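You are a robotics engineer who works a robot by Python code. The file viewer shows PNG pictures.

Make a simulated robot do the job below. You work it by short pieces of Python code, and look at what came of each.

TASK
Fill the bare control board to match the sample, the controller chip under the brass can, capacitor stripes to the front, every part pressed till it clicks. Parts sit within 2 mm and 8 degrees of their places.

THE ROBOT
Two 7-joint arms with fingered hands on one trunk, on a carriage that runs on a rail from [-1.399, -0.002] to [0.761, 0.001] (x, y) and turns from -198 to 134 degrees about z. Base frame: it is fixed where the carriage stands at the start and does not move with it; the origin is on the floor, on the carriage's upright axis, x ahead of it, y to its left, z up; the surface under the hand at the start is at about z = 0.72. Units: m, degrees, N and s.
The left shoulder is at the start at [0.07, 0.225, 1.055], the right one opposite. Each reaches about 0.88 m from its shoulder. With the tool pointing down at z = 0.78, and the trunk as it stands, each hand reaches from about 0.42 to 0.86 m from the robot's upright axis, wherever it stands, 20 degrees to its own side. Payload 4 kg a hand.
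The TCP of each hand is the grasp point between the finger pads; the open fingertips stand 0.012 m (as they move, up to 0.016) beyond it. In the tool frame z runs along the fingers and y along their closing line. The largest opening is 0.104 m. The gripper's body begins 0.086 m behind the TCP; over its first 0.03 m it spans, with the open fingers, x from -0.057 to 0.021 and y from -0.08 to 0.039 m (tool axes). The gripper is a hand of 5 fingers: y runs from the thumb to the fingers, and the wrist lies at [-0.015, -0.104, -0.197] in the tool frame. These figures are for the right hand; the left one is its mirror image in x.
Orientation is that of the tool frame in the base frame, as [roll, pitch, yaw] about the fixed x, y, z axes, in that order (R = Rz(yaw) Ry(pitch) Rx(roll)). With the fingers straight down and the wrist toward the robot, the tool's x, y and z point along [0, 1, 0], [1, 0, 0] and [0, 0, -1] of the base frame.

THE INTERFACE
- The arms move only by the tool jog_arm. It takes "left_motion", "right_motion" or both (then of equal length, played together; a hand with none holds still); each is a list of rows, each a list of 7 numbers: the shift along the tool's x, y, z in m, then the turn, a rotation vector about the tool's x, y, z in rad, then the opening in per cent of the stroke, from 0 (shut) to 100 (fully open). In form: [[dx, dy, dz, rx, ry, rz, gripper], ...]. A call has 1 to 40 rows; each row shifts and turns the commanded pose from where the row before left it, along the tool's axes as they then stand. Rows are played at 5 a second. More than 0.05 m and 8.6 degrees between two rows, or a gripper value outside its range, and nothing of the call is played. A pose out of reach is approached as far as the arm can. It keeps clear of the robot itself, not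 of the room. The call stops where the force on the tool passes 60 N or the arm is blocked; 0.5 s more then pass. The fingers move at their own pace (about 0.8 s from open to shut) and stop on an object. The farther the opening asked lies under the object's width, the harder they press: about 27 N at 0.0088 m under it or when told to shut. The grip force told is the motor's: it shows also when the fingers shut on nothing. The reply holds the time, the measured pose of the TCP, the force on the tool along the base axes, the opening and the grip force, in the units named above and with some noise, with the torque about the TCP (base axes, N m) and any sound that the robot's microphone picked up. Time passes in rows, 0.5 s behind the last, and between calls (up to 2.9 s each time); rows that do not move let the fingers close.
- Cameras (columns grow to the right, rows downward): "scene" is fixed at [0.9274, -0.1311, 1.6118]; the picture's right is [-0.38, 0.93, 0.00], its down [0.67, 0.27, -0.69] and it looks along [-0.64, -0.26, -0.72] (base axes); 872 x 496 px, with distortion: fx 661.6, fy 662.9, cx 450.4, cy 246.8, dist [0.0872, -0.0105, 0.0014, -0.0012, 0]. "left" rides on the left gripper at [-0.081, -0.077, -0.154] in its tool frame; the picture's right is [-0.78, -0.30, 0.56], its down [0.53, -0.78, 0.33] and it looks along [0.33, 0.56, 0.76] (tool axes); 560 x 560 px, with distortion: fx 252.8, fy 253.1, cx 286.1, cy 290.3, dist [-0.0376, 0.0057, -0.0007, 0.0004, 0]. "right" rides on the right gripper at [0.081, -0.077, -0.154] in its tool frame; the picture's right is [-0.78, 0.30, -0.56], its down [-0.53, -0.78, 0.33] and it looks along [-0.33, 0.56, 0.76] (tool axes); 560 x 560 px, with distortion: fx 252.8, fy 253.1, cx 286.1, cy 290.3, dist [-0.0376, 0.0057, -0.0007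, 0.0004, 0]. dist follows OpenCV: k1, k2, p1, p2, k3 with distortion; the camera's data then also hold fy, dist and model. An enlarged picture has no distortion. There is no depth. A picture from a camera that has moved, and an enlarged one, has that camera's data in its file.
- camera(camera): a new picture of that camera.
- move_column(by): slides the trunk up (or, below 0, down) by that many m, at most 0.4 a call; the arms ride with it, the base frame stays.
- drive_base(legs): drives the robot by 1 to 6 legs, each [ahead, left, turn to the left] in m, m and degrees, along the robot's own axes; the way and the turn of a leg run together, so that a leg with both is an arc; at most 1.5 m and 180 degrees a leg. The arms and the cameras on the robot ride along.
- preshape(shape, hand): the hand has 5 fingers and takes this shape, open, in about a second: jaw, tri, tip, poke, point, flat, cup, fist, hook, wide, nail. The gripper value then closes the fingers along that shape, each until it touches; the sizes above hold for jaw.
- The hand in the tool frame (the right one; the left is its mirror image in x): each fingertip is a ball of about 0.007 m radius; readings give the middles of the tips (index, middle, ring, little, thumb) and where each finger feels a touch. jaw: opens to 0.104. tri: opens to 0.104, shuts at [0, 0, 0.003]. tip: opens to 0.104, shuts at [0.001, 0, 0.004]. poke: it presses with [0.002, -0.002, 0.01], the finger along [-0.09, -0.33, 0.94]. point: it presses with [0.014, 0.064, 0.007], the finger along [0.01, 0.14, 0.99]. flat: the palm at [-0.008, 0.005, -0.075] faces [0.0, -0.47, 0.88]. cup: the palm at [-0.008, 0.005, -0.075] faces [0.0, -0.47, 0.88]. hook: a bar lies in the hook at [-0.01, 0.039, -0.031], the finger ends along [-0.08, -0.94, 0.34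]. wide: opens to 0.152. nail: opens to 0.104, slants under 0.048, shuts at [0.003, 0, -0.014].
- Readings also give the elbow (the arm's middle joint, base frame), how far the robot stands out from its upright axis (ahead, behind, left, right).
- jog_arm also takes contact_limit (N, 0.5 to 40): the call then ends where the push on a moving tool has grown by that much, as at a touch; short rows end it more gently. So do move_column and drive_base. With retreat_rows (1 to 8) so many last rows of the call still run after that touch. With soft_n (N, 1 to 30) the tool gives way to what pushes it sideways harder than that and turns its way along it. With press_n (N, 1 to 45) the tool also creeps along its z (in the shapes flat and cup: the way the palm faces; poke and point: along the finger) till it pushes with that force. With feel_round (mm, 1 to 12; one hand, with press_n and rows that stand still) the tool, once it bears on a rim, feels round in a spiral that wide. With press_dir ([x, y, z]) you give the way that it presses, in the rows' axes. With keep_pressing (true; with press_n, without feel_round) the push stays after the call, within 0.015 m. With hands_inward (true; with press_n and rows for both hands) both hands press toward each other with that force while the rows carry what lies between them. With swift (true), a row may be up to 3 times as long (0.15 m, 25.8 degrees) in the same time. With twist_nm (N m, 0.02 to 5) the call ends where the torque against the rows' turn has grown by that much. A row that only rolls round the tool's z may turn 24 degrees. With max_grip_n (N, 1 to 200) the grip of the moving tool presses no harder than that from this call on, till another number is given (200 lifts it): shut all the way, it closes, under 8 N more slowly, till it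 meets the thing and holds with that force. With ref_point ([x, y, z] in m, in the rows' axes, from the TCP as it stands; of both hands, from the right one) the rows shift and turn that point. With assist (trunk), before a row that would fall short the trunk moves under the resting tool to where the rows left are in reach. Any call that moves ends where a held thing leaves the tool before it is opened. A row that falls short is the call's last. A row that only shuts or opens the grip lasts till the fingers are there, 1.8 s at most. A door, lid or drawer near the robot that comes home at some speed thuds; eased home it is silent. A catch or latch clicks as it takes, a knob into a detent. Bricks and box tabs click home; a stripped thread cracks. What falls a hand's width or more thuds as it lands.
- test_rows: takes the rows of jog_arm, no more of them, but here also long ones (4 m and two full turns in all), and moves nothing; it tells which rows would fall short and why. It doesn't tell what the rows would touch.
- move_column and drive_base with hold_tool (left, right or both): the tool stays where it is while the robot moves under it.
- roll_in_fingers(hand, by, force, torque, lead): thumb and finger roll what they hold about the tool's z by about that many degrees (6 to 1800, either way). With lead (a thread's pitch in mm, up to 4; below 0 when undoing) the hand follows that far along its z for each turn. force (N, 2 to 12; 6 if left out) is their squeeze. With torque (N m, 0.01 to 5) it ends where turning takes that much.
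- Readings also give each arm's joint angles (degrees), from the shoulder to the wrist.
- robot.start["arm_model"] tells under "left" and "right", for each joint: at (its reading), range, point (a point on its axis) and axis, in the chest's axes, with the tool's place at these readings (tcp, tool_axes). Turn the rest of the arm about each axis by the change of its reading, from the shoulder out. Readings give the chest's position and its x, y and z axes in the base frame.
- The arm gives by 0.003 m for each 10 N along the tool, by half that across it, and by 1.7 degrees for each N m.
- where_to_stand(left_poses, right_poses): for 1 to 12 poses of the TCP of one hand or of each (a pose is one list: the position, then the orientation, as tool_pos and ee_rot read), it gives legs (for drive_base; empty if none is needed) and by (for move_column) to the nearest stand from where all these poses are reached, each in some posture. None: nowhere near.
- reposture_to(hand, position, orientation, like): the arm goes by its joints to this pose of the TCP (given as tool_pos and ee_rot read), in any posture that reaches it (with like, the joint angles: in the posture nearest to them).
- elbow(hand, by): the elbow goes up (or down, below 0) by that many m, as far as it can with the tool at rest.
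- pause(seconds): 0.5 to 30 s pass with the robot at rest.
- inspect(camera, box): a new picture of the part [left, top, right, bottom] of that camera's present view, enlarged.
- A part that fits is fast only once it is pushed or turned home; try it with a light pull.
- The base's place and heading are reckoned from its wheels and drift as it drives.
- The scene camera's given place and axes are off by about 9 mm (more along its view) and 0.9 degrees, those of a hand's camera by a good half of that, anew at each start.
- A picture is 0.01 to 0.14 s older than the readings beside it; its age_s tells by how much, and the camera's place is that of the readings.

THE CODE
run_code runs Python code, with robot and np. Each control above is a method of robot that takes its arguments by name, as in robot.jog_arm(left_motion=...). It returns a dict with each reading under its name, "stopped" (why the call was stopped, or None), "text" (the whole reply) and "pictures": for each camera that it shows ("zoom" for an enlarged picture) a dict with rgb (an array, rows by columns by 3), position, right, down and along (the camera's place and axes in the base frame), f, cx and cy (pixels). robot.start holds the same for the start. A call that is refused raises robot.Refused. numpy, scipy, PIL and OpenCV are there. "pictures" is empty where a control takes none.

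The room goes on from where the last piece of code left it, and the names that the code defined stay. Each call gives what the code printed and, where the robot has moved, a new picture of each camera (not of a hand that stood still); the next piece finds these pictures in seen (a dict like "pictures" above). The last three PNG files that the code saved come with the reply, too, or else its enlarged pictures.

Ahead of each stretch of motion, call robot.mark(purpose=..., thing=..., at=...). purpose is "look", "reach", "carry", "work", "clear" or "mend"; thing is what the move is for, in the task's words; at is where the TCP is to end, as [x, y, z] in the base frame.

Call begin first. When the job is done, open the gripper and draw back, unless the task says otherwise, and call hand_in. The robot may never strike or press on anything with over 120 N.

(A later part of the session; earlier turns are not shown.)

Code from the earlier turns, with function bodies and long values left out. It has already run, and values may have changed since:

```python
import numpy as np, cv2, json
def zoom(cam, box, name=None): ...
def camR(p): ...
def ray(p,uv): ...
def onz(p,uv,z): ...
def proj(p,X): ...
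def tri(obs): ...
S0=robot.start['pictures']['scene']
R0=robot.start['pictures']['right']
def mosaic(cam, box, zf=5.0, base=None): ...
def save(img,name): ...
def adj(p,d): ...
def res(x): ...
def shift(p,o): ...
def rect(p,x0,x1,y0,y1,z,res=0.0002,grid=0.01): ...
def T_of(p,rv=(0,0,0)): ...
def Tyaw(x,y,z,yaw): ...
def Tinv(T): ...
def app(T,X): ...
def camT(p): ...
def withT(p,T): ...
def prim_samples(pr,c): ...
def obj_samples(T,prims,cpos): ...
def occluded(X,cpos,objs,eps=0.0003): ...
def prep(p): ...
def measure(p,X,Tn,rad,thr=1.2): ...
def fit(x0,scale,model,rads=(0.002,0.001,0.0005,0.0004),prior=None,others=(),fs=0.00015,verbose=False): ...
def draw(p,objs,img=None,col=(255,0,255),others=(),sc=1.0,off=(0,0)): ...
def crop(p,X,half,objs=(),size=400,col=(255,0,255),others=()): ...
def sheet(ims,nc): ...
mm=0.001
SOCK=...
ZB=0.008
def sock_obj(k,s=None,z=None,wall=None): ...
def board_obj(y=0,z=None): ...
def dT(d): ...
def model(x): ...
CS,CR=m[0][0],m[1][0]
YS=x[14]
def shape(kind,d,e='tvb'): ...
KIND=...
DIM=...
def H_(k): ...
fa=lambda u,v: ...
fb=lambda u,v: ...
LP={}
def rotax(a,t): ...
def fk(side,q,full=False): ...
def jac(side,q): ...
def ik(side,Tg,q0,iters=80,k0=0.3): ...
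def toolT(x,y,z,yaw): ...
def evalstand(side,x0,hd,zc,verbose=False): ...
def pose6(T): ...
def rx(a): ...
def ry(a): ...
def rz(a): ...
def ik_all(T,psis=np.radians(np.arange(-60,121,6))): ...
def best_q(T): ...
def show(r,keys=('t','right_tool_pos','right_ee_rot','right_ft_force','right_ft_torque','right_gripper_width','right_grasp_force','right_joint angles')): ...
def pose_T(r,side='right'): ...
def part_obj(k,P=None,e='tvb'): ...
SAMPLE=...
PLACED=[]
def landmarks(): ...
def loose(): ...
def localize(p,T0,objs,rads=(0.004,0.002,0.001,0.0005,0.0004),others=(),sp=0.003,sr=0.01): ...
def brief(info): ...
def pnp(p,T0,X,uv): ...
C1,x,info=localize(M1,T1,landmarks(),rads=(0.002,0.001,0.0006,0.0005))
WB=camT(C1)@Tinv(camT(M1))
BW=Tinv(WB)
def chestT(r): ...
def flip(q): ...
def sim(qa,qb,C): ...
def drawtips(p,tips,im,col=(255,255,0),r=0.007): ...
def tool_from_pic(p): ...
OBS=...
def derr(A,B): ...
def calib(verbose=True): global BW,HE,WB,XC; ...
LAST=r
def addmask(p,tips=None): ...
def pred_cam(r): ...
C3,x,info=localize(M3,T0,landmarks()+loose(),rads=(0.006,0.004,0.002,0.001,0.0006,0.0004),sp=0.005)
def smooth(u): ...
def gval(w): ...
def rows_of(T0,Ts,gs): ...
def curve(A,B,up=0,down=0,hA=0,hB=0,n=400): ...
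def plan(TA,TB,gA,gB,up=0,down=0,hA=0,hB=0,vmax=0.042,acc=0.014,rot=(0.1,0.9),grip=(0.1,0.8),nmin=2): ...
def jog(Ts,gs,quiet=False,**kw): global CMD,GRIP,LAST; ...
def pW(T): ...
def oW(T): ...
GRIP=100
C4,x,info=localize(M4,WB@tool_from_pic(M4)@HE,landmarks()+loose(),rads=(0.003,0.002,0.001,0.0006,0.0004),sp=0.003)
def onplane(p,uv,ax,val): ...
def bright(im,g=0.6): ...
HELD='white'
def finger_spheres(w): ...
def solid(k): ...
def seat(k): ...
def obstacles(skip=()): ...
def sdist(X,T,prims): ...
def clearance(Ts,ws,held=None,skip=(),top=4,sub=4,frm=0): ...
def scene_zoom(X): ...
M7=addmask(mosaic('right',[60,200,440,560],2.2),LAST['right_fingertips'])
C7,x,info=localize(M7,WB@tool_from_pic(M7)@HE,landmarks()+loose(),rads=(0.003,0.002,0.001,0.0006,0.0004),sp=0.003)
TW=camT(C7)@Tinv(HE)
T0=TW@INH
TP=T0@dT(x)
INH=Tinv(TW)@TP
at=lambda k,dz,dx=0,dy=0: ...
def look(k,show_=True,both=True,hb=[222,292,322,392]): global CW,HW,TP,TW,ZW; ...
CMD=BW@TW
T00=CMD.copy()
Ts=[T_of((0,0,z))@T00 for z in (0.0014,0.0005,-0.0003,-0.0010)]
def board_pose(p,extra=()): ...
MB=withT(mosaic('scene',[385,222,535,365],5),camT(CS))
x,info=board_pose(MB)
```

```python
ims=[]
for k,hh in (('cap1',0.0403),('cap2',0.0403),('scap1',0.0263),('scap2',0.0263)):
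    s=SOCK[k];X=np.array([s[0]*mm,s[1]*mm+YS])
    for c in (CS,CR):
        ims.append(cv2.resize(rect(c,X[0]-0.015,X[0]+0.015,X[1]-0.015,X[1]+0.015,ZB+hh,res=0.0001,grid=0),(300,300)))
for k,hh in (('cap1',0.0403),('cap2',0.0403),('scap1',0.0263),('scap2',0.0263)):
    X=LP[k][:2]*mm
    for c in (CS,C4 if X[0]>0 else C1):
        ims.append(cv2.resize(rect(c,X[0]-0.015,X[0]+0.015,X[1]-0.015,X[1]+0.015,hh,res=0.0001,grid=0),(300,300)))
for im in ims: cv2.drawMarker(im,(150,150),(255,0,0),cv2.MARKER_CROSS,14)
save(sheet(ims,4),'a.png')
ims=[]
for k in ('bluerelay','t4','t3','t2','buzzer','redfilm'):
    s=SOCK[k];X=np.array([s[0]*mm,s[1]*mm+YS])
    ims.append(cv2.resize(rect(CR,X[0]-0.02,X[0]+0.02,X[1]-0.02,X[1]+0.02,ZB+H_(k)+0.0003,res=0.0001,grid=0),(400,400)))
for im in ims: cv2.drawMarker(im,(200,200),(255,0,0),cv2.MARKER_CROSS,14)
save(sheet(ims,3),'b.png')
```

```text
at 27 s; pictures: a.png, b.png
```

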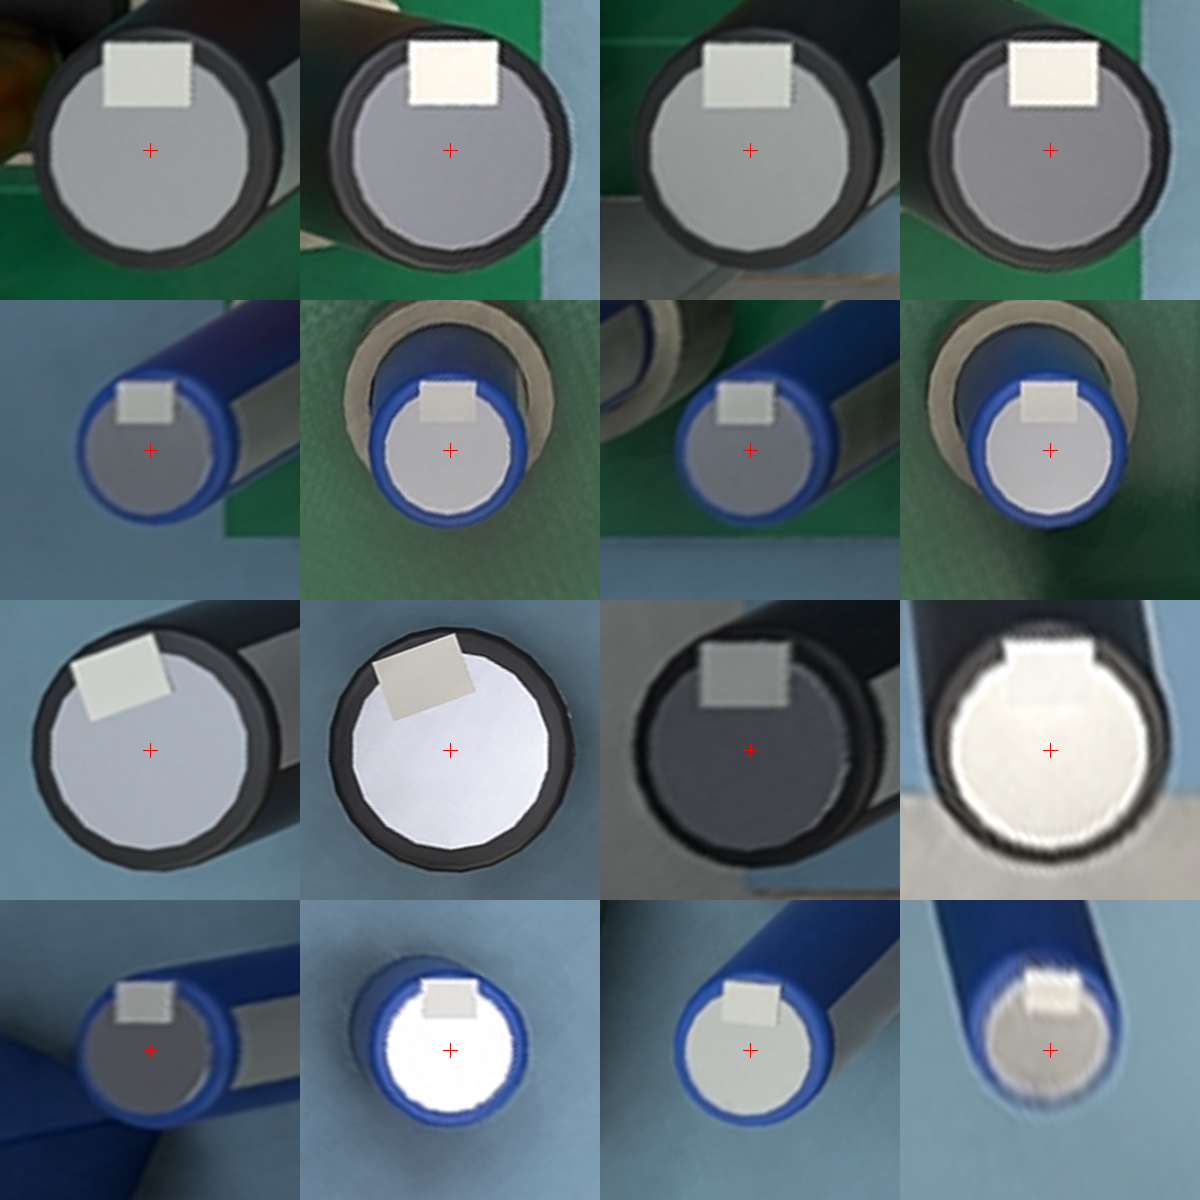

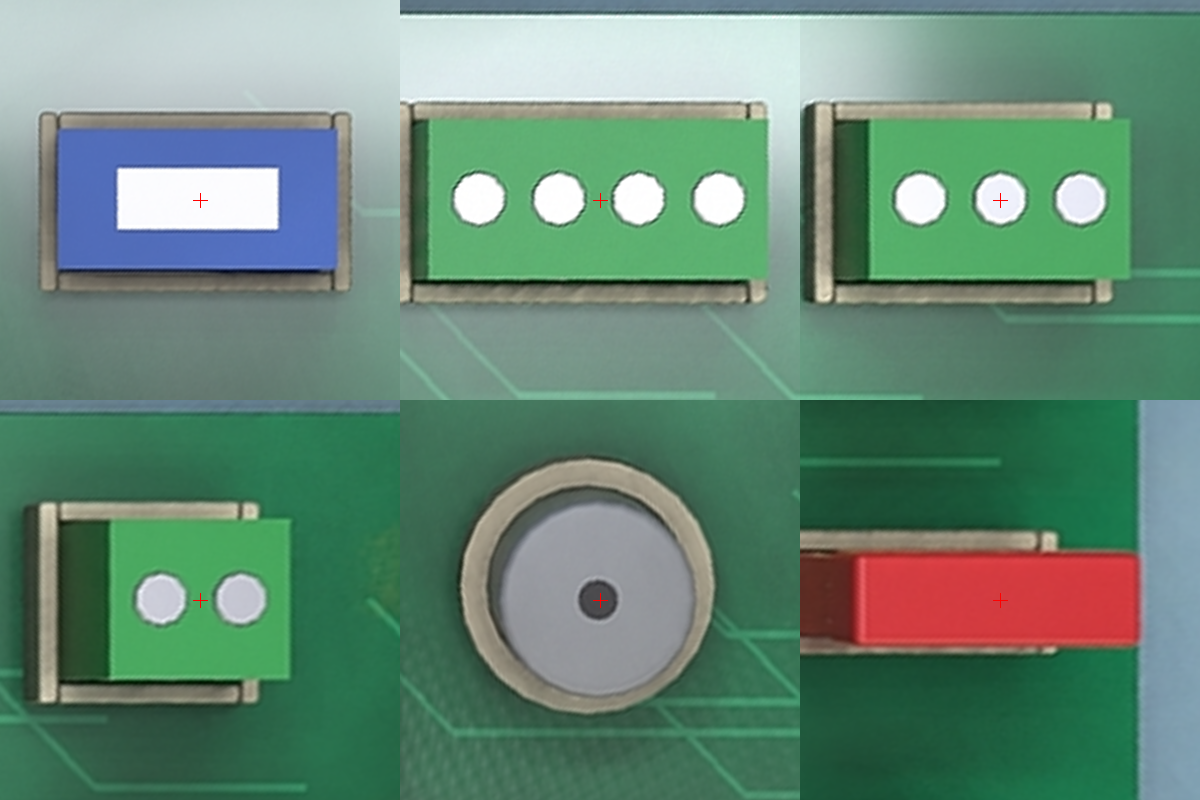

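```python
def feats(k,p=None):
    if k in('cap1','cap2'): p=p if p is not None else [10,40.4,8.8,6.3,7.6,40.8]
    if k in('scap1','scap2'): p=p if p is not None else [6.4,26.4,5.7,4.1,4.8,26.8]
    if 'cap' in k:
        p=np.array(p)*mm;return [dict(k='disc',r=p[0],z1=p[1],n=6),dict(k='rect',L=p[2],W=p[3],o=(0,p[4]),z1=p[5],n=5)]
    if k in('bluerelay','white','orange','redrelay'):
        p=np.array(p if p is not None else [16,6,26.4])*mm;return [dict(k='rect',L=p[0],W=p[1],z1=p[2],n=4)]
    if k in('t2','t3','t4'):
        p=np.array(p if p is not None else [2.6,8,20.6])*mm;n=int(k[1]);return [dict(k='disc',r=p[0],z1=p[2],o=((i-(n-1)/2)*p[1],0),n=2) for i in range(n)]
    if k=='buzzer':
        p=np.array(p if p is not None else [1.9,16.3])*mm;return [dict(k='disc',r=p[0],z1=p[1],n=3)]
    return []
for k,p0 in (('cap1',[10,40.4,8.8,6.3,7.6,40.8]),('cap2',[10,40.4,8.8,6.3,7.6,40.8]),('scap1',[6.4,26.4,5.7,4.1,4.8,26.8]),('scap2',[6.4,26.4,5.7,4.1,4.8,26.8]),('bluerelay',[16,6,26.4]),('orange',[16,6,26.4]),('t3',[2.6,8,20.6]),('t4',[2.6,8,20.6]),('buzzer',[1.9,16.3])):
    s=SOCK[k]
    xx,info=fit(np.r_[s[0],s[1],0,p0],[1]*(3+len(p0)),lambda x:[(c,[(Tyaw(x[0]*mm,x[1]*mm+YS,ZB,x[2]),feats(k,x[3:]))]) for c in (CS,CR)],rads=(0.0006,0.0004,0.0003),prior=lambda x:np.r_[x[2]/5,(x[3:]-p0)/1])
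    print(k,np.round(xx[:2]-s[:2],2),np.round(xx[2:],2),info['inl'],info['nvis'])
# cylinder body diameter from silhouettes in close views
for k,c in (('cap1',C3),('cap1',CS),('scap2',CS),('scap2',C4),('scap1',C7),('scap1',CS)):
    xx,info=fit([LP[k][0],DIM[k][0]],[1,1],lambda x:[(c,[(Tyaw(x[0]*mm,LP[k][1]*mm+0*x[0],0,0),shape('cyl',[x[1],DIM[k][1]],'v'))])],rads=(0.001,0.0005),prior=lambda x:[(x[0]-LP[k][0])/2]);print(k,xx,info['inl'],info['nvis'])
```

```text
cap1 [0.03 0.02] [-0.12  9.9  40.5   8.84  6.4   7.83 40.81] 84 88
cap2 [ 0.03 -0.05] [-0.14  9.91 40.49  8.88  6.44  7.83 40.8 ] 84 88
scap1 [-0.28 -0.12] [-0.09  6.28 26.12  5.71  4.2   5.09 26.57] 83 88
scap2 [-0.18 -0.09] [-0.01  6.3  26.36  5.7   4.24  5.06 26.67] 83 88
bluerelay [-0.21  0.15] [-0.   16.11  6.11 26.41] 32 32
orange [-0.25  0.  ] [ 0.01 16.15  6.16 26.3 ] 32 32
t3 [-0.02  0.14] [ 0.03  2.38  8.02 20.54] 48 48
t4 [-0.1   0.14] [-0.    2.41  8.02 20.45] 63 64
buzzer [-0.17  0.02] [-0.    1.85 16.19] 24 24
cap1 [176.9669  24.8   ] 0 0
cap1 [176.8778  24.7613] 12 12
scap2 [254.3197  15.8332] 11 12
scap2 [254.2767  15.6514] 12 12
scap1 [-261.8009   15.6688] 11 12
scap1 [-261.5839   15.6372] 12 12
at 27 s; pictures: none, as the robot has not moved
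```

```python
lib4=r'''
_feats=feats
def FE(k):
    if k in('cap1','cap2'):return _feats(k,[9.9,40.5,8.8,6.35,7.8,40.8])
    if k in('scap1','scap2'):return _feats(k,[6.3,26.5,5.65,4.15,5.05,26.8])
    if k in('t2','t3','t4'):return _feats(k,[2.4,8,20.5])
    if k=='buzzer':return _feats(k,[1.85,16.2])
    return _feats(k)
def FULL(k,e='tvb'):
    if 'cap' in k: e=e.replace('t','').replace('b','')
    s=shape(KIND[k],DIM[k],e)+FE(k)
    if k=='toroid': s=s+[dict(k='box',L=0.026,W=0.010,z0=0.008,z1=0.036,e='')]
    return s
def part_obj(k,P=None,e='tvb'):
    P=LP[k] if P is None else P
    return Tyaw(P[0]*mm,P[1]*mm,P[2]*mm,P[3]),FULL(k,e)
if '_occ0' not in globals(): _occ0=occluded
SPH=np.zeros((0,4))
def occluded(X,cpos,objs,eps=0.0003):
    o=_occ0(X,cpos,objs,eps)
    if len(SPH):
        D=cpos-X;L=np.linalg.norm(D,axis=1);D=D/L[:,None];V=SPH[None,:,:3]-X[:,None,:]
        t=np.clip((V*D[:,None]).sum(2),0,L[:,None]);d=np.linalg.norm(V-t[...,None]*D[:,None],axis=2)
        o|=(d<SPH[None,:,3]).any(1)
    return o
def set_sph(T,w,infl=0.0008):
    global SPH
    S,nm=finger_spheres(w);keep=[n in('index','middle','thumb') for n in nm];S=S[keep];SPH=np.c_[app(T,S[:,:3]),S[:,3]+infl]
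PLP={}
def rimobj(k):
    T,pr=sock_obj(k);return (T,pr[:1]) if (k in PLACED or k==HELD) else (T,pr)
def board_marks():
    return [rimobj(k) for k in SOCK if not(k=='chip' and 'can' in PLACED)]+[board_obj()]
def placed_objs(e='t'): return [(PLP.get(k,seat(k)),FULL(k,e)) for k in PLACED if not(k=='chip' and 'can' in PLACED)]
def other_marks(): return [board_obj(YS)]+SAMPLE+loose()
ARM=np.array([(215,0),(225,110),(262,165),(330,184),(365,181),(440,203),(540,243),(720,305),(872,370),(872,0)],float)
def scene_zoom(X,local=True):
    u=proj(S0,app(camT(S0)@Tinv(camT(CS)),X))[0];l=int(np.clip(u[0]-72,0,872-145));t=int(np.clip(u[1]-36,0,496-82))
    z=withT(zoom('scene',[l,t,l+145,t+82]),camT(CS))
    n=cv2.undistortPoints(ARM.reshape(-1,1,2),np.array([[661.6,0,450.4],[0,662.9,246.8],[0,0,1]]),np.array(S0['dist'])).reshape(-1,2)
    m=np.ones(z['rgb'].shape[:2],np.uint8);cv2.fillPoly(m,[np.round(n*z['f']+[z['cx'],z['cy']]).astype(np.int32)],0);z['mask']=m;prep(z)
    if local:
        objs=board_marks()+[o for k,o in zip(PLACED,placed_objs()) if k in PLP];oth=placed_objs()+([(TW@INH,solid(HELD))] if HELD else [])
        x,info=fit(np.zeros(2),[1e-3]*2,lambda x:[(withT(z,T_of((x[0],x[1],0))@camT(CS)),objs)],rads=(0.0008,0.0004),others=oth,prior=lambda x:x/0.0004)
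        z=withT(z,T_of((x[0],x[1],0))@camT(CS));z['shift']=np.round(-x*1000,2)
    return z
def width_now(): return (WID[HELD]*mm if HELD else LAST['right_gripper_width'])
def locate(onboard,box=None,zf=2.2,rec=True):
    global TW,CW,CMD
    M=addmask(mosaic('right',box or [40,130,440,560],zf));T0=WB@tool_from_pic(M)
    set_sph(T0,width_now(),0.002)
    objs=board_marks()+[o for k,o in zip(PLACED,placed_objs()) if k in PLP]+([] if onboard else other_marks())
    oth=placed_objs()+([(T0@INH,solid(HELD))] if HELD else [])
    CW,x,info=localize(M,T0@HE,objs,rads=(0.003,0.002,0.001,0.0006,0.0004),sp=0.0015,sr=0.003,others=oth)
    TW=camT(CW)@Tinv(HE);set_sph(TW,width_now())
    print('tool',pW(TW),'-cmd',np.round(pW(TW)-pW(WB@CMD),2),'| n=%d inl=%d med=%.2f sd=%.2f'%(info['n'],info['inl'],info['med'],info['sd'][:3].max()*1000))
    if rec and info['inl']>250: OBS.append(dict(st=1,C=camT(CW),T=[tool_from_pic(M),pose_T(LAST)]))
    CMD=BW@TW
    return info
def hand_zoom(X,half=50):
    u=proj(withT(R0,camT(CW)),X)[0];l=int(np.clip(u[0]-half,0,560-2*half));t=int(np.clip(u[1]-half,0,560-2*half))
    return addmask(withT(zoom('right',[l,t,l+2*half,t+2*half]),camT(CW)))
def see_loose(k,name='a.png'):
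    locate(False);T=part_obj(k)[0];c=T[:3,3]+[0,0,H_(k)/2]
    h=hand_zoom(c,55);P=LP[k].copy();oth=[part_obj(j) for j in LP if j!=k and j not in PLACED]
    x,info=fit(P[[0,1,3]],[1]*3,lambda x:[(h,[part_obj(k,[x[0],x[1],P[2],x[2]])])],rads=(0.0015,0.0008,0.0004),prior=lambda x:np.r_[(x[:2]-P[:2])/1.5,(x[2]-P[3])/5],others=oth)
    LP[k][[0,1,3]]=x;print(k,np.round(LP[k],2),'moved',np.round(LP[k]-P,2),'inl %d/%d'%(info['inl'],info['nvis']))
    save(draw(h,[part_obj(k)],bright(h['rgb'])),name)
def see_held(k,rads=(0.0025,0.0015,0.0008,0.0004,0.0003),name='a.png',sp=(0.001,0.0015,0.0012),sr=0.06,inside=False,relocate=True):
    global TP,INH,HW,ZW
    if relocate:
        locate(True);ZW=scene_zoom(TW[:3,3]);HW=hand_zoom(app(TW@INH,[0,0,H_(k)/2]),50 if max(DIM[k])<30 else 62)
    T0=TW@INH;sh=FULL(k);gz=INH[2,3]-0.003
    G=T_of((0,0,gz));O=obstacles();oth=[O[j] for j in PLACED]+([O['rim_'+k]] if inside and KIND[k]!='cyl' else [])
    if inside: sh=FULL(k,'tv')
    pose=lambda x:T0@G@dT(x)@Tinv(G);out=[]
    for cams in ((HW,),(ZW,HW)):
        x,info=fit(np.zeros(6),[1e-3]*6,lambda x:[(c,[(pose(x),sh)]) for c in cams],rads=rads,prior=lambda x:np.r_[x[:3]/np.array(sp),x[3:]/sr],others=oth)
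        print('  part-seat',oW(Tinv(seat(k))@pose(x)),'inl %d/%d med %.2f'%(info['inl'],info['nvis'],info['med']),'sd',np.round(np.r_[info['sd'][:3]*1000,np.degrees(info['sd'][3:])],2));out.append(pose(x))
    print('  predicted',oW(Tinv(seat(k))@T0),'board shift',ZW['shift'])
    TP=out[1];INH=Tinv(TW)@TP;print('  tool in part',pW(Tinv(INH)))
    save(sheet([draw_crop(ZW,TP[:3,3]+[0,0,H_(k)/3],0.03,[(TP,sh)]),draw(HW,[(TP,sh),sock_obj(k)],bright(HW['rgb']),others=[(TP,sh)])],2),name)
    return out
def draw_crop(p,X,half,objs,size=560):
    q=dict(p);q['rgb']=bright(p['rgb']);return crop(q,X,half,objs,size=size)
def at(k,dz,dx=0,dy=0): return BW@T_of((dx,dy,dz))@seat(k)@Tinv(INH)
def grasp_in_part(k): return toolT(GX.get(k,0)*mm,0,GZ[k]*mm+0.0032,GYAW.get(k,0))
def grasp_pose(k,dz=0): return BW@T_of((0,0,dz))@part_obj(k)[0]@grasp_in_part(k)
def ws_of(gs): return [g*0.00104 for g in gs]
'''
open('lib4.py','w').write(lib4);exec(lib4)
for k in('cap1','cap2'):DIM[k]=[24.9,40]
for k in('scap1','scap2'):DIM[k]=[15.8,26]
for k in('yellow','redfilm','bluefilm','greenfilm'):DIM[k]=[26,8,25,28.6,9.4,6]
LP['cap1'][3]=21;LP['cap2'][3]=0;LP['scap1'][3]=0;LP['scap2'][3]=-3;LP['buzzer'][3]=0
for k in('cap1','cap2','scap1','scap2'):
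    P=LP[k].copy();cams=(CS,CR,C3) if P[0]>0 else (CS,C1)
    x,info=fit(P[[0,1,3]],[1]*3,lambda x:[(c,[part_obj(k,[x[0],x[1],0,x[2]])]) for c in cams],rads=(0.0008,0.0004));LP[k][[0,1,3]]=x;print(k,x,info['inl'],info['nvis'])
WID={k:(DIM[k][0] if KIND[k]=='cyl' else DIM[k][1]) for k in LP};WID.update(toroid=9,yellow=9.4,redfilm=9.4,bluefilm=9.4)
GZ={'bluerelay':21,'white':19,'orange':19,'t4':14.5,'t3':14.5,'t2':14.5,'chip':11.3,'can':14,'buzzer':12.3,'yellow':21,'redfilm':21,'bluefilm':21,'scap1':20,'scap2':19,'hs1':24,'hs2':24,'toroid':24,'cap1':30,'cap2':33}
GX={};GYAW={}
ORDER=['white','bluerelay','t4','t2','t3','yellow','chip','can','redfilm','bluefilm','orange','buzzer','toroid','scap2','scap1','cap1','hs1','hs2','cap2']
HELD0=HELD
for i,k in enumerate(ORDER):
    PLACED=ORDER[:i];HELD=k
    Tp=WB@grasp_pose(k);Tq=seat(k)@grasp_in_part(k);w=WID[k]*mm
    print(k,'pick',clearance([Tp],[w+0.012],top=1)[0][:3],'seat',[c[:3] for c in clearance([Tq],[w],top=2)],'open',clearance([Tq],[w+0.004],top=1)[0][:3])
PLACED=[];HELD=HELD0
```

```text
cap1 [177.0281  42.9774  19.7661] 148 156
cap2 [-262.0963 -245.0773    0.2111] 73 112
scap1 [-262.101    55.1253    0.0078] 86 112
scap2 [ 254.1639 -193.2752   -4.3627] 117 168
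white pick (11.7, 'mat', 'index') seat [(6.3, 'rim_white', 'index'), (11.7, 'board', 'index')] open (7.0, 'rim_white', 'index')
bluerelay pick (13.7, 'mat', 'index') seat [(2.0, 'white', 'middle'), (8.2, 'rim_bluerelay', 'index')] open (0.6, 'white', 'middle')
t4 pick (-6.9, 'scap2', 'index') seat [(2.1, 'rim_t4', 'index'), (7.2, 'board', 'index')] open (3.1, 'rim_t4', 'index')
t2 pick (5.4, 'can', 'index') seat [(2.1, 'rim_t2', 'index'), (7.2, 'board', 'index')] open (3.1, 'rim_t2', 'index')
t3 pick (7.2, 'mat', 'index') seat [(2.1, 'rim_t3', 'index'), (7.2, 'board', 'index')] open (3.1, 'rim_t3', 'index')
yellow pick (13.5, 'table', 'index') seat [(8.4, 'rim_yellow', 'index'), (12.6, 'rim_redfilm', 'index')] open (9.1, 'rim_yellow', 'index')
chip pick (2.8, 'redfilm', 'index') seat [(-0.6, 'rim_chip', 'index'), (0.4, 'rim_can', 'index')] open (0.0, 'rim_can', 'index')
can pick (-2.8, 'toroid', 'middle') seat [(3.5, 'rim_can', 'index'), (6.7, 'board', 'index')] open (4.5, 'rim_can', 'index')
redfilm pick (13.9, 'mat', 'index') seat [(3.5, 'yellow', 'thumb'), (8.4, 'rim_redfilm', 'index')] open (1.6, 'yellow', 'thumb')
bluefilm pick (13.7, 'mat', 'index') seat [(4.7, 't2', 'thumb'), (8.4, 'rim_bluefilm', 'index')] open (2.9, 't2', 'thumb')
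orange pick (-2.7, 'cap1', 'thumb') seat [(4.9, 'white', 'thumb'), (6.3, 'rim_orange', 'index')] open (3.0, 'white', 'thumb')
buzzer pick (4.8, 'table', 'index') seat [(1.0, 'rim_buzzer', 'thumb'), (5.0, 'board', 'index')] open (2.2, 'rim_buzzer', 'thumb')
toroid pick (16.7, 'mat', 'index') seat [(10.7, 'rim_toroid', 'index'), (14.1, 'bluefilm', 'thumb')] open (10.7, 'rim_toroid', 'index')
scap2 pick (11.7, 'mat', 'index') seat [(6.9, 'rim_scap2', 'index'), (9.9, 'orange', 'thumb')] open (7.7, 'rim_scap2', 'index')
scap1 pick (12.7, 'mat', 'index') seat [(3.0, 'orange', 'thumb'), (7.8, 'rim_scap1', 'index')] open (1.0, 'orange', 'thumb')
cap1 pick (9.7, 'greenfilm', 'middle') seat [(8.8, 'redfilm', 'thumb'), (13.3, 'toroid', 'middle')] open (7.1, 'redfilm', 'thumb')
hs1 pick (10.4, 'units', 'little') seat [(11.1, 'rim_hs1', 'index'), (13.8, 'can', 'thumb')] open (11.7, 'rim_hs1', 'index')
hs2 pick (16.7, 'mat', 'index') seat [(4.7, 'toroid', 'thumb'), (11.1, 'rim_hs2', 'index')] open (3.0, 'toroid', 'thumb')
cap2 pick (25.7, 'mat', 'index') seat [(2.7, 'cap1', 'thumb'), (20.2, 'rim_cap2', 'index')] open (1.0, 'cap1', 'thumb')
at 27 s; pictures: none, as the robot has not moved
```

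```python
ORDER=['white','bluerelay','t2','t3','yellow','redfilm','bluefilm','chip','toroid','can','buzzer','scap2','t4','cap1','orange','scap1','hs1','hs2','cap2']
for i,k in enumerate(ORDER):
    PLACED=ORDER[:i];HELD=k
    Tp=WB@grasp_pose(k);Tq=seat(k)@grasp_in_part(k);w=WID[k]*mm
    print(k,'pick',clearance([Tp],[w+0.012],top=1)[0][:3],'seat',[c[:3] for c in clearance([Tq],[w],top=2)],'open',clearance([Tq],[w+0.004],top=1)[0][:3])
PLACED=[];HELD='white';calib();CMD=BW@TW
NAME={'white':'white relay','bluerelay':'blue relay','orange':'orange relay','t2':'two-pole terminal block','t3':'three-pole terminal block','t4':'four-pole terminal block','yellow':'yellow film capacitor','redfilm':'red film capacitor','bluefilm':'blue film capacitor','chip':'controller chip','can':'brass can','toroid':'ring coil','buzzer':'buzzer','scap1':'small blue capacitor','scap2':'small blue capacitor','cap1':'large black capacitor','cap2':'large black capacitor','hs1':'heat sink','hs2':'heat sink'}
lib5=r'''
def short(r):
    e=derr(pose_T(r),CMD)
    ex=[l for l in r['text'].split('\n') if not l.startswith(('left_','right_','stands out','chest ','trunk travel','robot x','right joints allow','t:'))]
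    print('t',r['t'],'F',r['right_ft_force'],'w',r['right_gripper_width'],'grip',r['right_grasp_force'],'q',np.round(r['right_joint angles']).astype(int),'err',np.round(e[:3]*1000,1),ex)
    if 'right_touch' in r: print('  touch',r['right_touch'])
def go(Ts,gs,**kw):
    r=jog(Ts,gs,quiet=True,**kw);short(r);return r
def check(Ts,gs,ws=None,held=None,frm=0,lim=1.0,skip=()):
    c=clearance([WB@T for T in [CMD]+Ts],ws or ws_of([GRIP]+gs),held,frm=frm,top=4,skip=skip)
    t=robot.test_rows(right_motion=rows_of(CMD,Ts,gs))['text'];ok=t.startswith('every row is in reach')
    print('rows',len(Ts),'clear',c,'' if ok else t);return ok and c[0][0]>lim
def release(k,extra=0.004,dy=0):
    global HELD
    robot.mark(purpose='clear',thing=NAME[k],at=[float(v) for v in CMD[:3,3]])
    r=go([T_of(BW[:3,1]*dy)@CMD],[gval(WID[k]*mm+extra)]);PLACED.append(k);HELD=None
def reach(k,prev,extra=0.012,hA=0.055,hB=0.06,up=None,run=True,lim=0.5):
    dz=H_(k)-GZ[k]*mm+0.012 if k!='toroid' else 0.028
    Tg=grasp_pose(k,dz);up=(H_(prev) if prev!='toroid' else 0.039)-GZ[prev]*mm+0.008 if up is None else up
    Ts,gs=plan(CMD,Tg,GRIP,gval(WID[k]*mm+extra),up=up,down=0.004,hA=hA,hB=hB,rot=(0.12,0.92),grip=(0.25,0.7))
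    ok=check(Ts,gs,skip=(prev,),lim=lim);c=clearance([WB@T for T in Ts[1:]],ws_of(gs[1:]),top=1);print('  after lift',c)
    if ok and run:
        robot.mark(purpose='reach',thing=NAME[k],at=[float(v) for v in grasp_pose(k)[:3,3]]);go(Ts,gs);see_loose(k)
    else: print('NOT RUN')
def grab(k,force=15,extra=0.007,lim=1.0):
    global HELD,INH
    Tg=grasp_pose(k);Ts,gs=plan(CMD,Tg,GRIP,gval(WID[k]*mm+extra),acc=0.007,rot=(0,0.6),grip=(0.3,1.0))
    if not check(Ts,gs,skip=(k,),lim=lim): print('NOT RUN');return
    r=go(Ts+[Tg],gs+[0],max_grip_n=force);HELD=k;INH=Tinv(grasp_in_part(k))
def see_grip(k,name='a.png'):
    """part in hand, still at its pick place"""
    global INH,TP,HW
    locate(False,rec=False);T0=part_obj(k)[0];sh=FULL(k);HW=hand_zoom(app(T0,[0,0,H_(k)/2]),50 if max(DIM[k])<30 else 62)
    G=T_of((0,0,GZ[k]*mm));pose=lambda x:T0@G@dT(x)@Tinv(G)
    cams=[HW]+([scene_zoom(TW[:3,3],local=False)] if T0[0,3]>0 else [])
    x,info=fit(np.zeros(6),[1e-3]*6,lambda x:[(c,[(pose(x),sh)]) for c in cams],rads=(0.002,0.0012,0.0007,0.0004,0.0003),prior=lambda x:np.r_[x[:3]/np.array([0.0007,0.0012,0.0005]),x[3:]/0.05],others=loose())
    TP=pose(x);INH=Tinv(TW)@TP;print('  part moved',oW(Tinv(T0)@TP),'inl %d/%d med %.2f'%(info['inl'],info['nvis'],info['med']),'tool in part',pW(Tinv(INH)))
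    save(sheet([draw(HW,[(TP,sh)],bright(HW['rgb']))]+[draw_crop(c,TP[:3,3]+[0,0,H_(k)/3],0.03,[(TP,sh)]) for c in cams[1:]],len(cams)),name)
def carry(k,hover=0.0105,up=0.012,down=0.012,hA=0.06,hB=0.05,run=True,lim=0.5):
    Ts,gs=plan(CMD,at(k,hover),0,0,up=up,down=down,hA=hA,hB=hB,rot=(0.12,0.85))
    ok=check(Ts,gs,ws=[WID[k]*mm]*(len(Ts)+1),held=(k,INH),frm=1,lim=lim)
    if ok and run:
        robot.mark(purpose='carry',thing=NAME[k],at=[float(v) for v in at(k,0)[:3,3]]);go(Ts,gs)
        see_held(k,rads=(0.0015,0.0008,0.0004,0.0003),sp=(0.0007,0.0007,0.0007),sr=0.03)
    else: print('NOT RUN')
def align(k,dz=0.0076,dx=0,dy=0):
    Ts,gs=plan(CMD,at(k,dz,dx,dy),0,0,acc=0.003,rot=(0,1));go(Ts,gs,contact_limit=3)
    see_held(k,rads=(0.0008,0.0004,0.0003),sp=(0.0005,0.0005,0.0005),sr=0.02)
def insert(k,limit=4,dx=0,dy=0,rim=0.006,end=-0.002):
    z0=(Tinv(seat(k))@TP)[2,3];z1=max(min(z0-0.0004,rim+0.0015),rim+0.0006)
    zs=[z1]+list(np.arange(z1-0.0012,end-1e-6,-0.0015))
    robot.mark(purpose='work',thing=NAME[k]+' pressed into its socket',at=[float(v) for v in at(k,0)[:3,3]])
    r=go([at(k,z,dx,dy) for z in zs],[0]*len(zs),contact_limit=limit)
    see_held(k,rads=(0.001,0.0005,0.0003),sp=(0.0005,0.0005,0.0008),sr=0.02,inside=True)
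    return r
'''
open('lib5.py','w').write(lib5);exec(lib5)
release('white')
reach('bluerelay','white')
```

```text
white pick (11.7, 'mat', 'index') seat [(6.3, 'rim_white', 'index'), (11.7, 'board', 'index')] open (7.0, 'rim_white', 'index')
bluerelay pick (13.7, 'mat', 'index') seat [(2.0, 'white', 'middle'), (8.2, 'rim_bluerelay', 'index')] open (0.6, 'white', 'middle')
t2 pick (5.4, 'can', 'index') seat [(2.1, 'rim_t2', 'index'), (7.2, 'board', 'index')] open (3.1, 'rim_t2', 'index')
t3 pick (7.2, 'mat', 'index') seat [(2.1, 'rim_t3', 'index'), (7.2, 'board', 'index')] open (3.1, 'rim_t3', 'index')
yellow pick (13.5, 'table', 'index') seat [(8.4, 'rim_yellow', 'index'), (12.6, 'rim_redfilm', 'index')] open (9.1, 'rim_yellow', 'index')
redfilm pick (13.9, 'mat', 'index') seat [(3.5, 'yellow', 'thumb'), (8.4, 'rim_redfilm', 'index')] open (1.6, 'yellow', 'thumb')
bluefilm pick (13.7, 'mat', 'index') seat [(4.7, 't2', 'thumb'), (8.4, 'rim_bluefilm', 'index')] open (2.9, 't2', 'thumb')
chip pick (4.0, 'mat', 'index') seat [(-0.6, 'rim_chip', 'index'), (0.4, 'rim_can', 'index')] open (0.0, 'rim_can', 'index')
toroid pick (16.7, 'mat', 'index') seat [(10.7, 'rim_toroid', 'index'), (14.1, 'bluefilm', 'thumb')] open (10.7, 'rim_toroid', 'index')
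can pick (6.7, 'mat', 'index') seat [(3.5, 'rim_can', 'index'), (6.7, 'board', 'index')] open (4.5, 'rim_can', 'index')
buzzer pick (4.8, 'table', 'index') seat [(1.0, 'rim_buzzer', 'thumb'), (5.0, 'board', 'index')] open (2.2, 'rim_buzzer', 'thumb')
scap2 pick (11.7, 'mat', 'index') seat [(6.9, 'rim_scap2', 'index'), (11.7, 'board', 'index')] open (7.7, 'rim_scap2', 'index')
t4 pick (7.2, 'mat', 'index') seat [(2.1, 'rim_t4', 'index'), (7.2, 'board', 'index')] open (3.1, 'rim_t4', 'index')
cap1 pick (9.6, 'orange', 'index') seat [(8.8, 'redfilm', 'thumb'), (13.3, 'toroid', 'middle')] open (7.1, 'redfilm', 'thumb')
orange pick (11.7, 'mat', 'index') seat [(4.9, 'white', 'thumb'), (6.3, 'rim_orange', 'index')] open (3.0, 'white', 'thumb')
scap1 pick (12.7, 'mat', 'index') seat [(3.0, 'orange', 'thumb'), (7.8, 'rim_scap1', 'index')] open (1.0, 'orange', 'thumb')
hs1 pick (10.4, 'units', 'little') seat [(11.1, 'rim_hs1', 'index'), (13.8, 'can', 'thumb')] open (11.7, 'rim_hs1', 'index')
hs2 pick (16.7, 'mat', 'index') seat [(4.7, 'toroid', 'thumb'), (11.1, 'rim_hs2', 'index')] open (3.0, 'toroid', 'thumb')
cap2 pick (25.7, 'mat', 'index') seat [(2.7, 'cap1', 'thumb'), (20.2, 'rim_cap2', 'index')] open (1.0, 'cap1', 'thumb')
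cam in tool [  76.   -66.6 -142.4] rot deg [ 0.09 -0.21  0.22] W in base [ 231.7 -380.3  733.9] yaw,tilt [ 0.01  0.   -0.01] sd [0.5 0.5 0.6 0.6 0.5 0.6] rms 0.8
t 28.3 F [0.0, -0.1, -0.2] w 0.0173 grip 0.0 q [-44  33  -6 109 -18 -31  63] err [ 1.7 -0.3 -0.7] []
rows 10 clear [(8.1, 'rim_white', 'index', 0.0), (10.1, 'bluerelay', 'index', 10.0), (11.0, 'rim_bluerelay', 'thumb', 0.0), (12.5, 'board', 'thumb', 0.0)] 
  after lift [(10.1, 'bluerelay', 'index', 8.0)]
t 30.7 F [0.0, -1.0, 0.2] w 0.0262 grip 0.0 q [-58  35  16 101  -5 -27  73] err [-0.3  1.1  1.4] []
tool [-303.78   44.42   41.24    0.25   -0.01  -23.18] -cmd [-0.76  1.41  0.04  0.25 -0.01 -0.27] | n=369 inl=230 med=0.18 sd=0.28
bluerelay [-303.3    43.14    0.    -25.18] moved [-0.28  0.13  0.   -2.28] inl 50/63
at 31 s; pictures: scene, right, a.png
```

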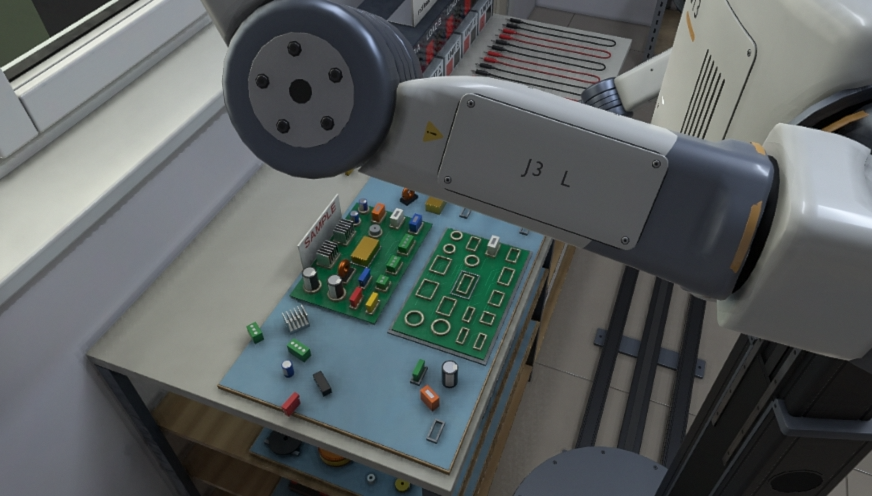

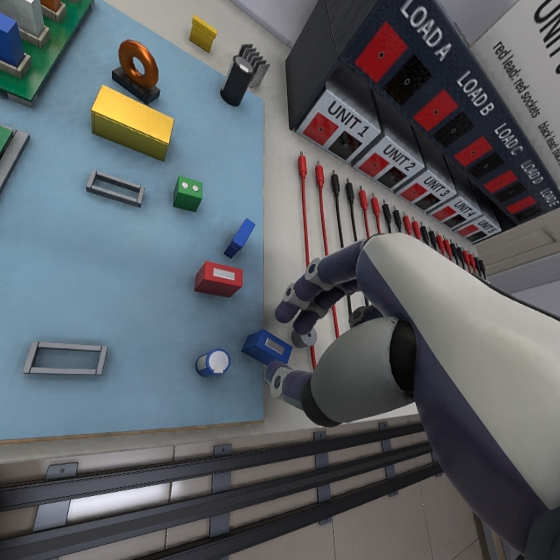

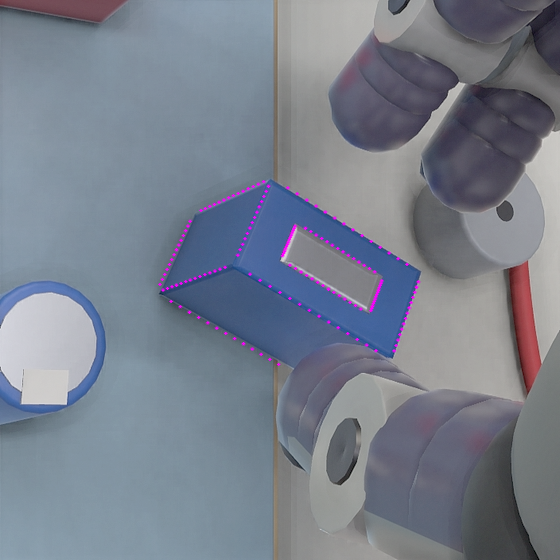

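```python
k='bluerelay';T0=part_obj(k)[0];h=hand_zoom(app(T0,[0,0,0.013]),47);sh=FULL(k)
for cams in ((h,),(h,CS,C1)):
    x,info=fit(np.zeros(6),[1e-3]*6,lambda x:[(c,[(T0@dT(x),sh)]) for c in cams],rads=(0.0015,0.0008,0.0004),prior=lambda x:np.r_[x[:3]/0.002,x[3:]/0.1]);print(oW(T0@dT(x)),brief(info))
save(sheet([draw(h,[(T0@dT(x),sh)],bright(h['rgb'])),bright(h['rgb'])],2),'a.png')
zs_=scene_zoom(seat('white')[:3,3]+[0,0,0.02],local=False);T0=seat('white');sh=FULL('white','tv')
x,info=fit(np.zeros(6),[1e-3]*6,lambda x:[(zs_,[(T0@dT(x),sh)])],rads=(0.001,0.0005,0.0003),prior=lambda x:np.r_[x[:3]/0.0004,x[3:]/0.02],others=[obstacles()['rim_white']]);print(oW(dT(x)),brief(info))
save(draw_crop(zs_,T0[:3,3]+[0,0,0.01],0.03,[(T0,sh)]),'b.png')
```

```text
[-304.05   42.92   -0.03   -1.2     1.47  -25.  ] n=64/64 inl=61 med=0.071 sd=[0.29 0.29 0.69 7.36 7.46 8.14]
[-303.85   42.78    0.37   -1.65    1.27  -24.11] n=175/196 inl=118 med=0.154 sd=[0.14 0.13 0.14 5.24 5.42 5.71]
[-0.17  0.21  0.12  0.04  0.31  0.64] n=54/55 inl=49 med=0.060 sd=[0.29 0.2  0.3  8.17 7.25 6.63]
at 31 s; pictures: a.png, b.png
```

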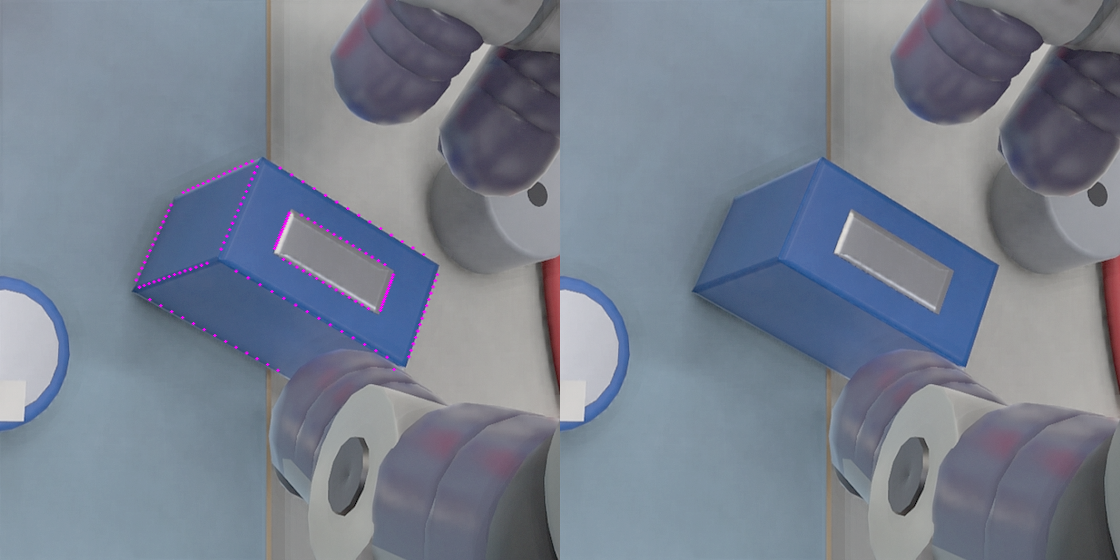

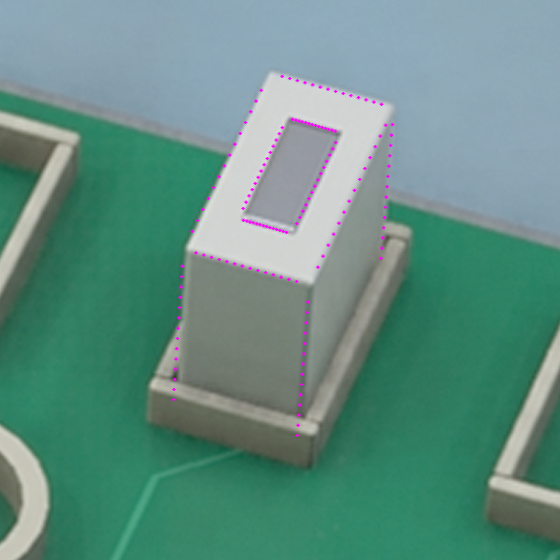

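```python
save(cv2.resize(bright(h['rgb'])[140:400,110:460],None,fx=3.5,fy=3.5,interpolation=cv2.INTER_CUBIC),'a.png')
k='bluerelay';T0=Tyaw(-0.3033,0.04314,0,-22.9)
def blurred(p,s):
    q=dict(p);prep(q);q['fl']=cv2.GaussianBlur(np.sqrt(p['rgb'].astype(np.float32)+4)*8,(0,0),s);return q
for s in (0.8,2.0):
  for shr in (0,0.15,0.3):
    for lab in (0,1):
        sh=[dict(k='box',L=0.028-2*shr*mm,W=0.014-2*shr*mm,z0=shr*mm,z1=0.026-shr*mm)]+(FE(k) if lab else [])
        hb=blurred(h,s)
        x,info=fit(np.zeros(6),[1e-3]*6,lambda x:[(hb,[(T0@dT(x),sh)])],rads=(0.0015,0.0008,0.0004),prior=lambda x:np.r_[x[:3]/0.002,x[3:]/0.1]);print(s,shr,lab,oW(dT(x)),info['n'],info['inl'],round(info['med'],3))
print(h['f'],h['cx'],h['cy'])
```

```text
0.8 0 0 [-0.75 -0.46 -0.24 -1.36  1.56 -0.32] 48 44 0.066
0.8 0 1 [-0.8  -0.49 -0.42 -0.99  1.37 -0.46] 64 59 0.073
0.8 0.15 0 [-0.02  0.17  1.32 -1.11  1.45  0.04] 48 45 0.066
0.8 0.15 1 [-0.15  0.02  0.86 -0.85  1.22  0.1 ] 64 59 0.083
0.8 0.3 0 [ 0.68  0.72  2.8  -1.06  1.38  0.37] 48 45 0.07
0.8 0.3 1 [ 0.57  0.61  2.32 -0.75  1.09  0.27] 64 58 0.102
2.0 0 0 [-0.85 -0.72 -1.19 -0.36  0.14 -2.04] 47 46 0.088
2.0 0 1 [-0.71 -0.5  -0.48 -0.7   1.14 -2.11] 64 60 0.069
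2.0 0.15 0 [-0.22 -0.09  0.19  0.16  0.06 -1.48] 46 45 0.032
2.0 0.15 1 [-0.23 -0.04  0.38 -0.33  0.76 -2.3 ] 64 63 0.094
2.0 0.3 0 [ 0.55  0.58  1.86  0.32 -0.02 -1.54] 47 46 0.05
2.0 0.3 1 [ 0.29  0.37  1.18 -0.11  0.36 -2.28] 64 54 0.076
1491.2 399.8 -69.1
at 31 s; pictures: a.png
```

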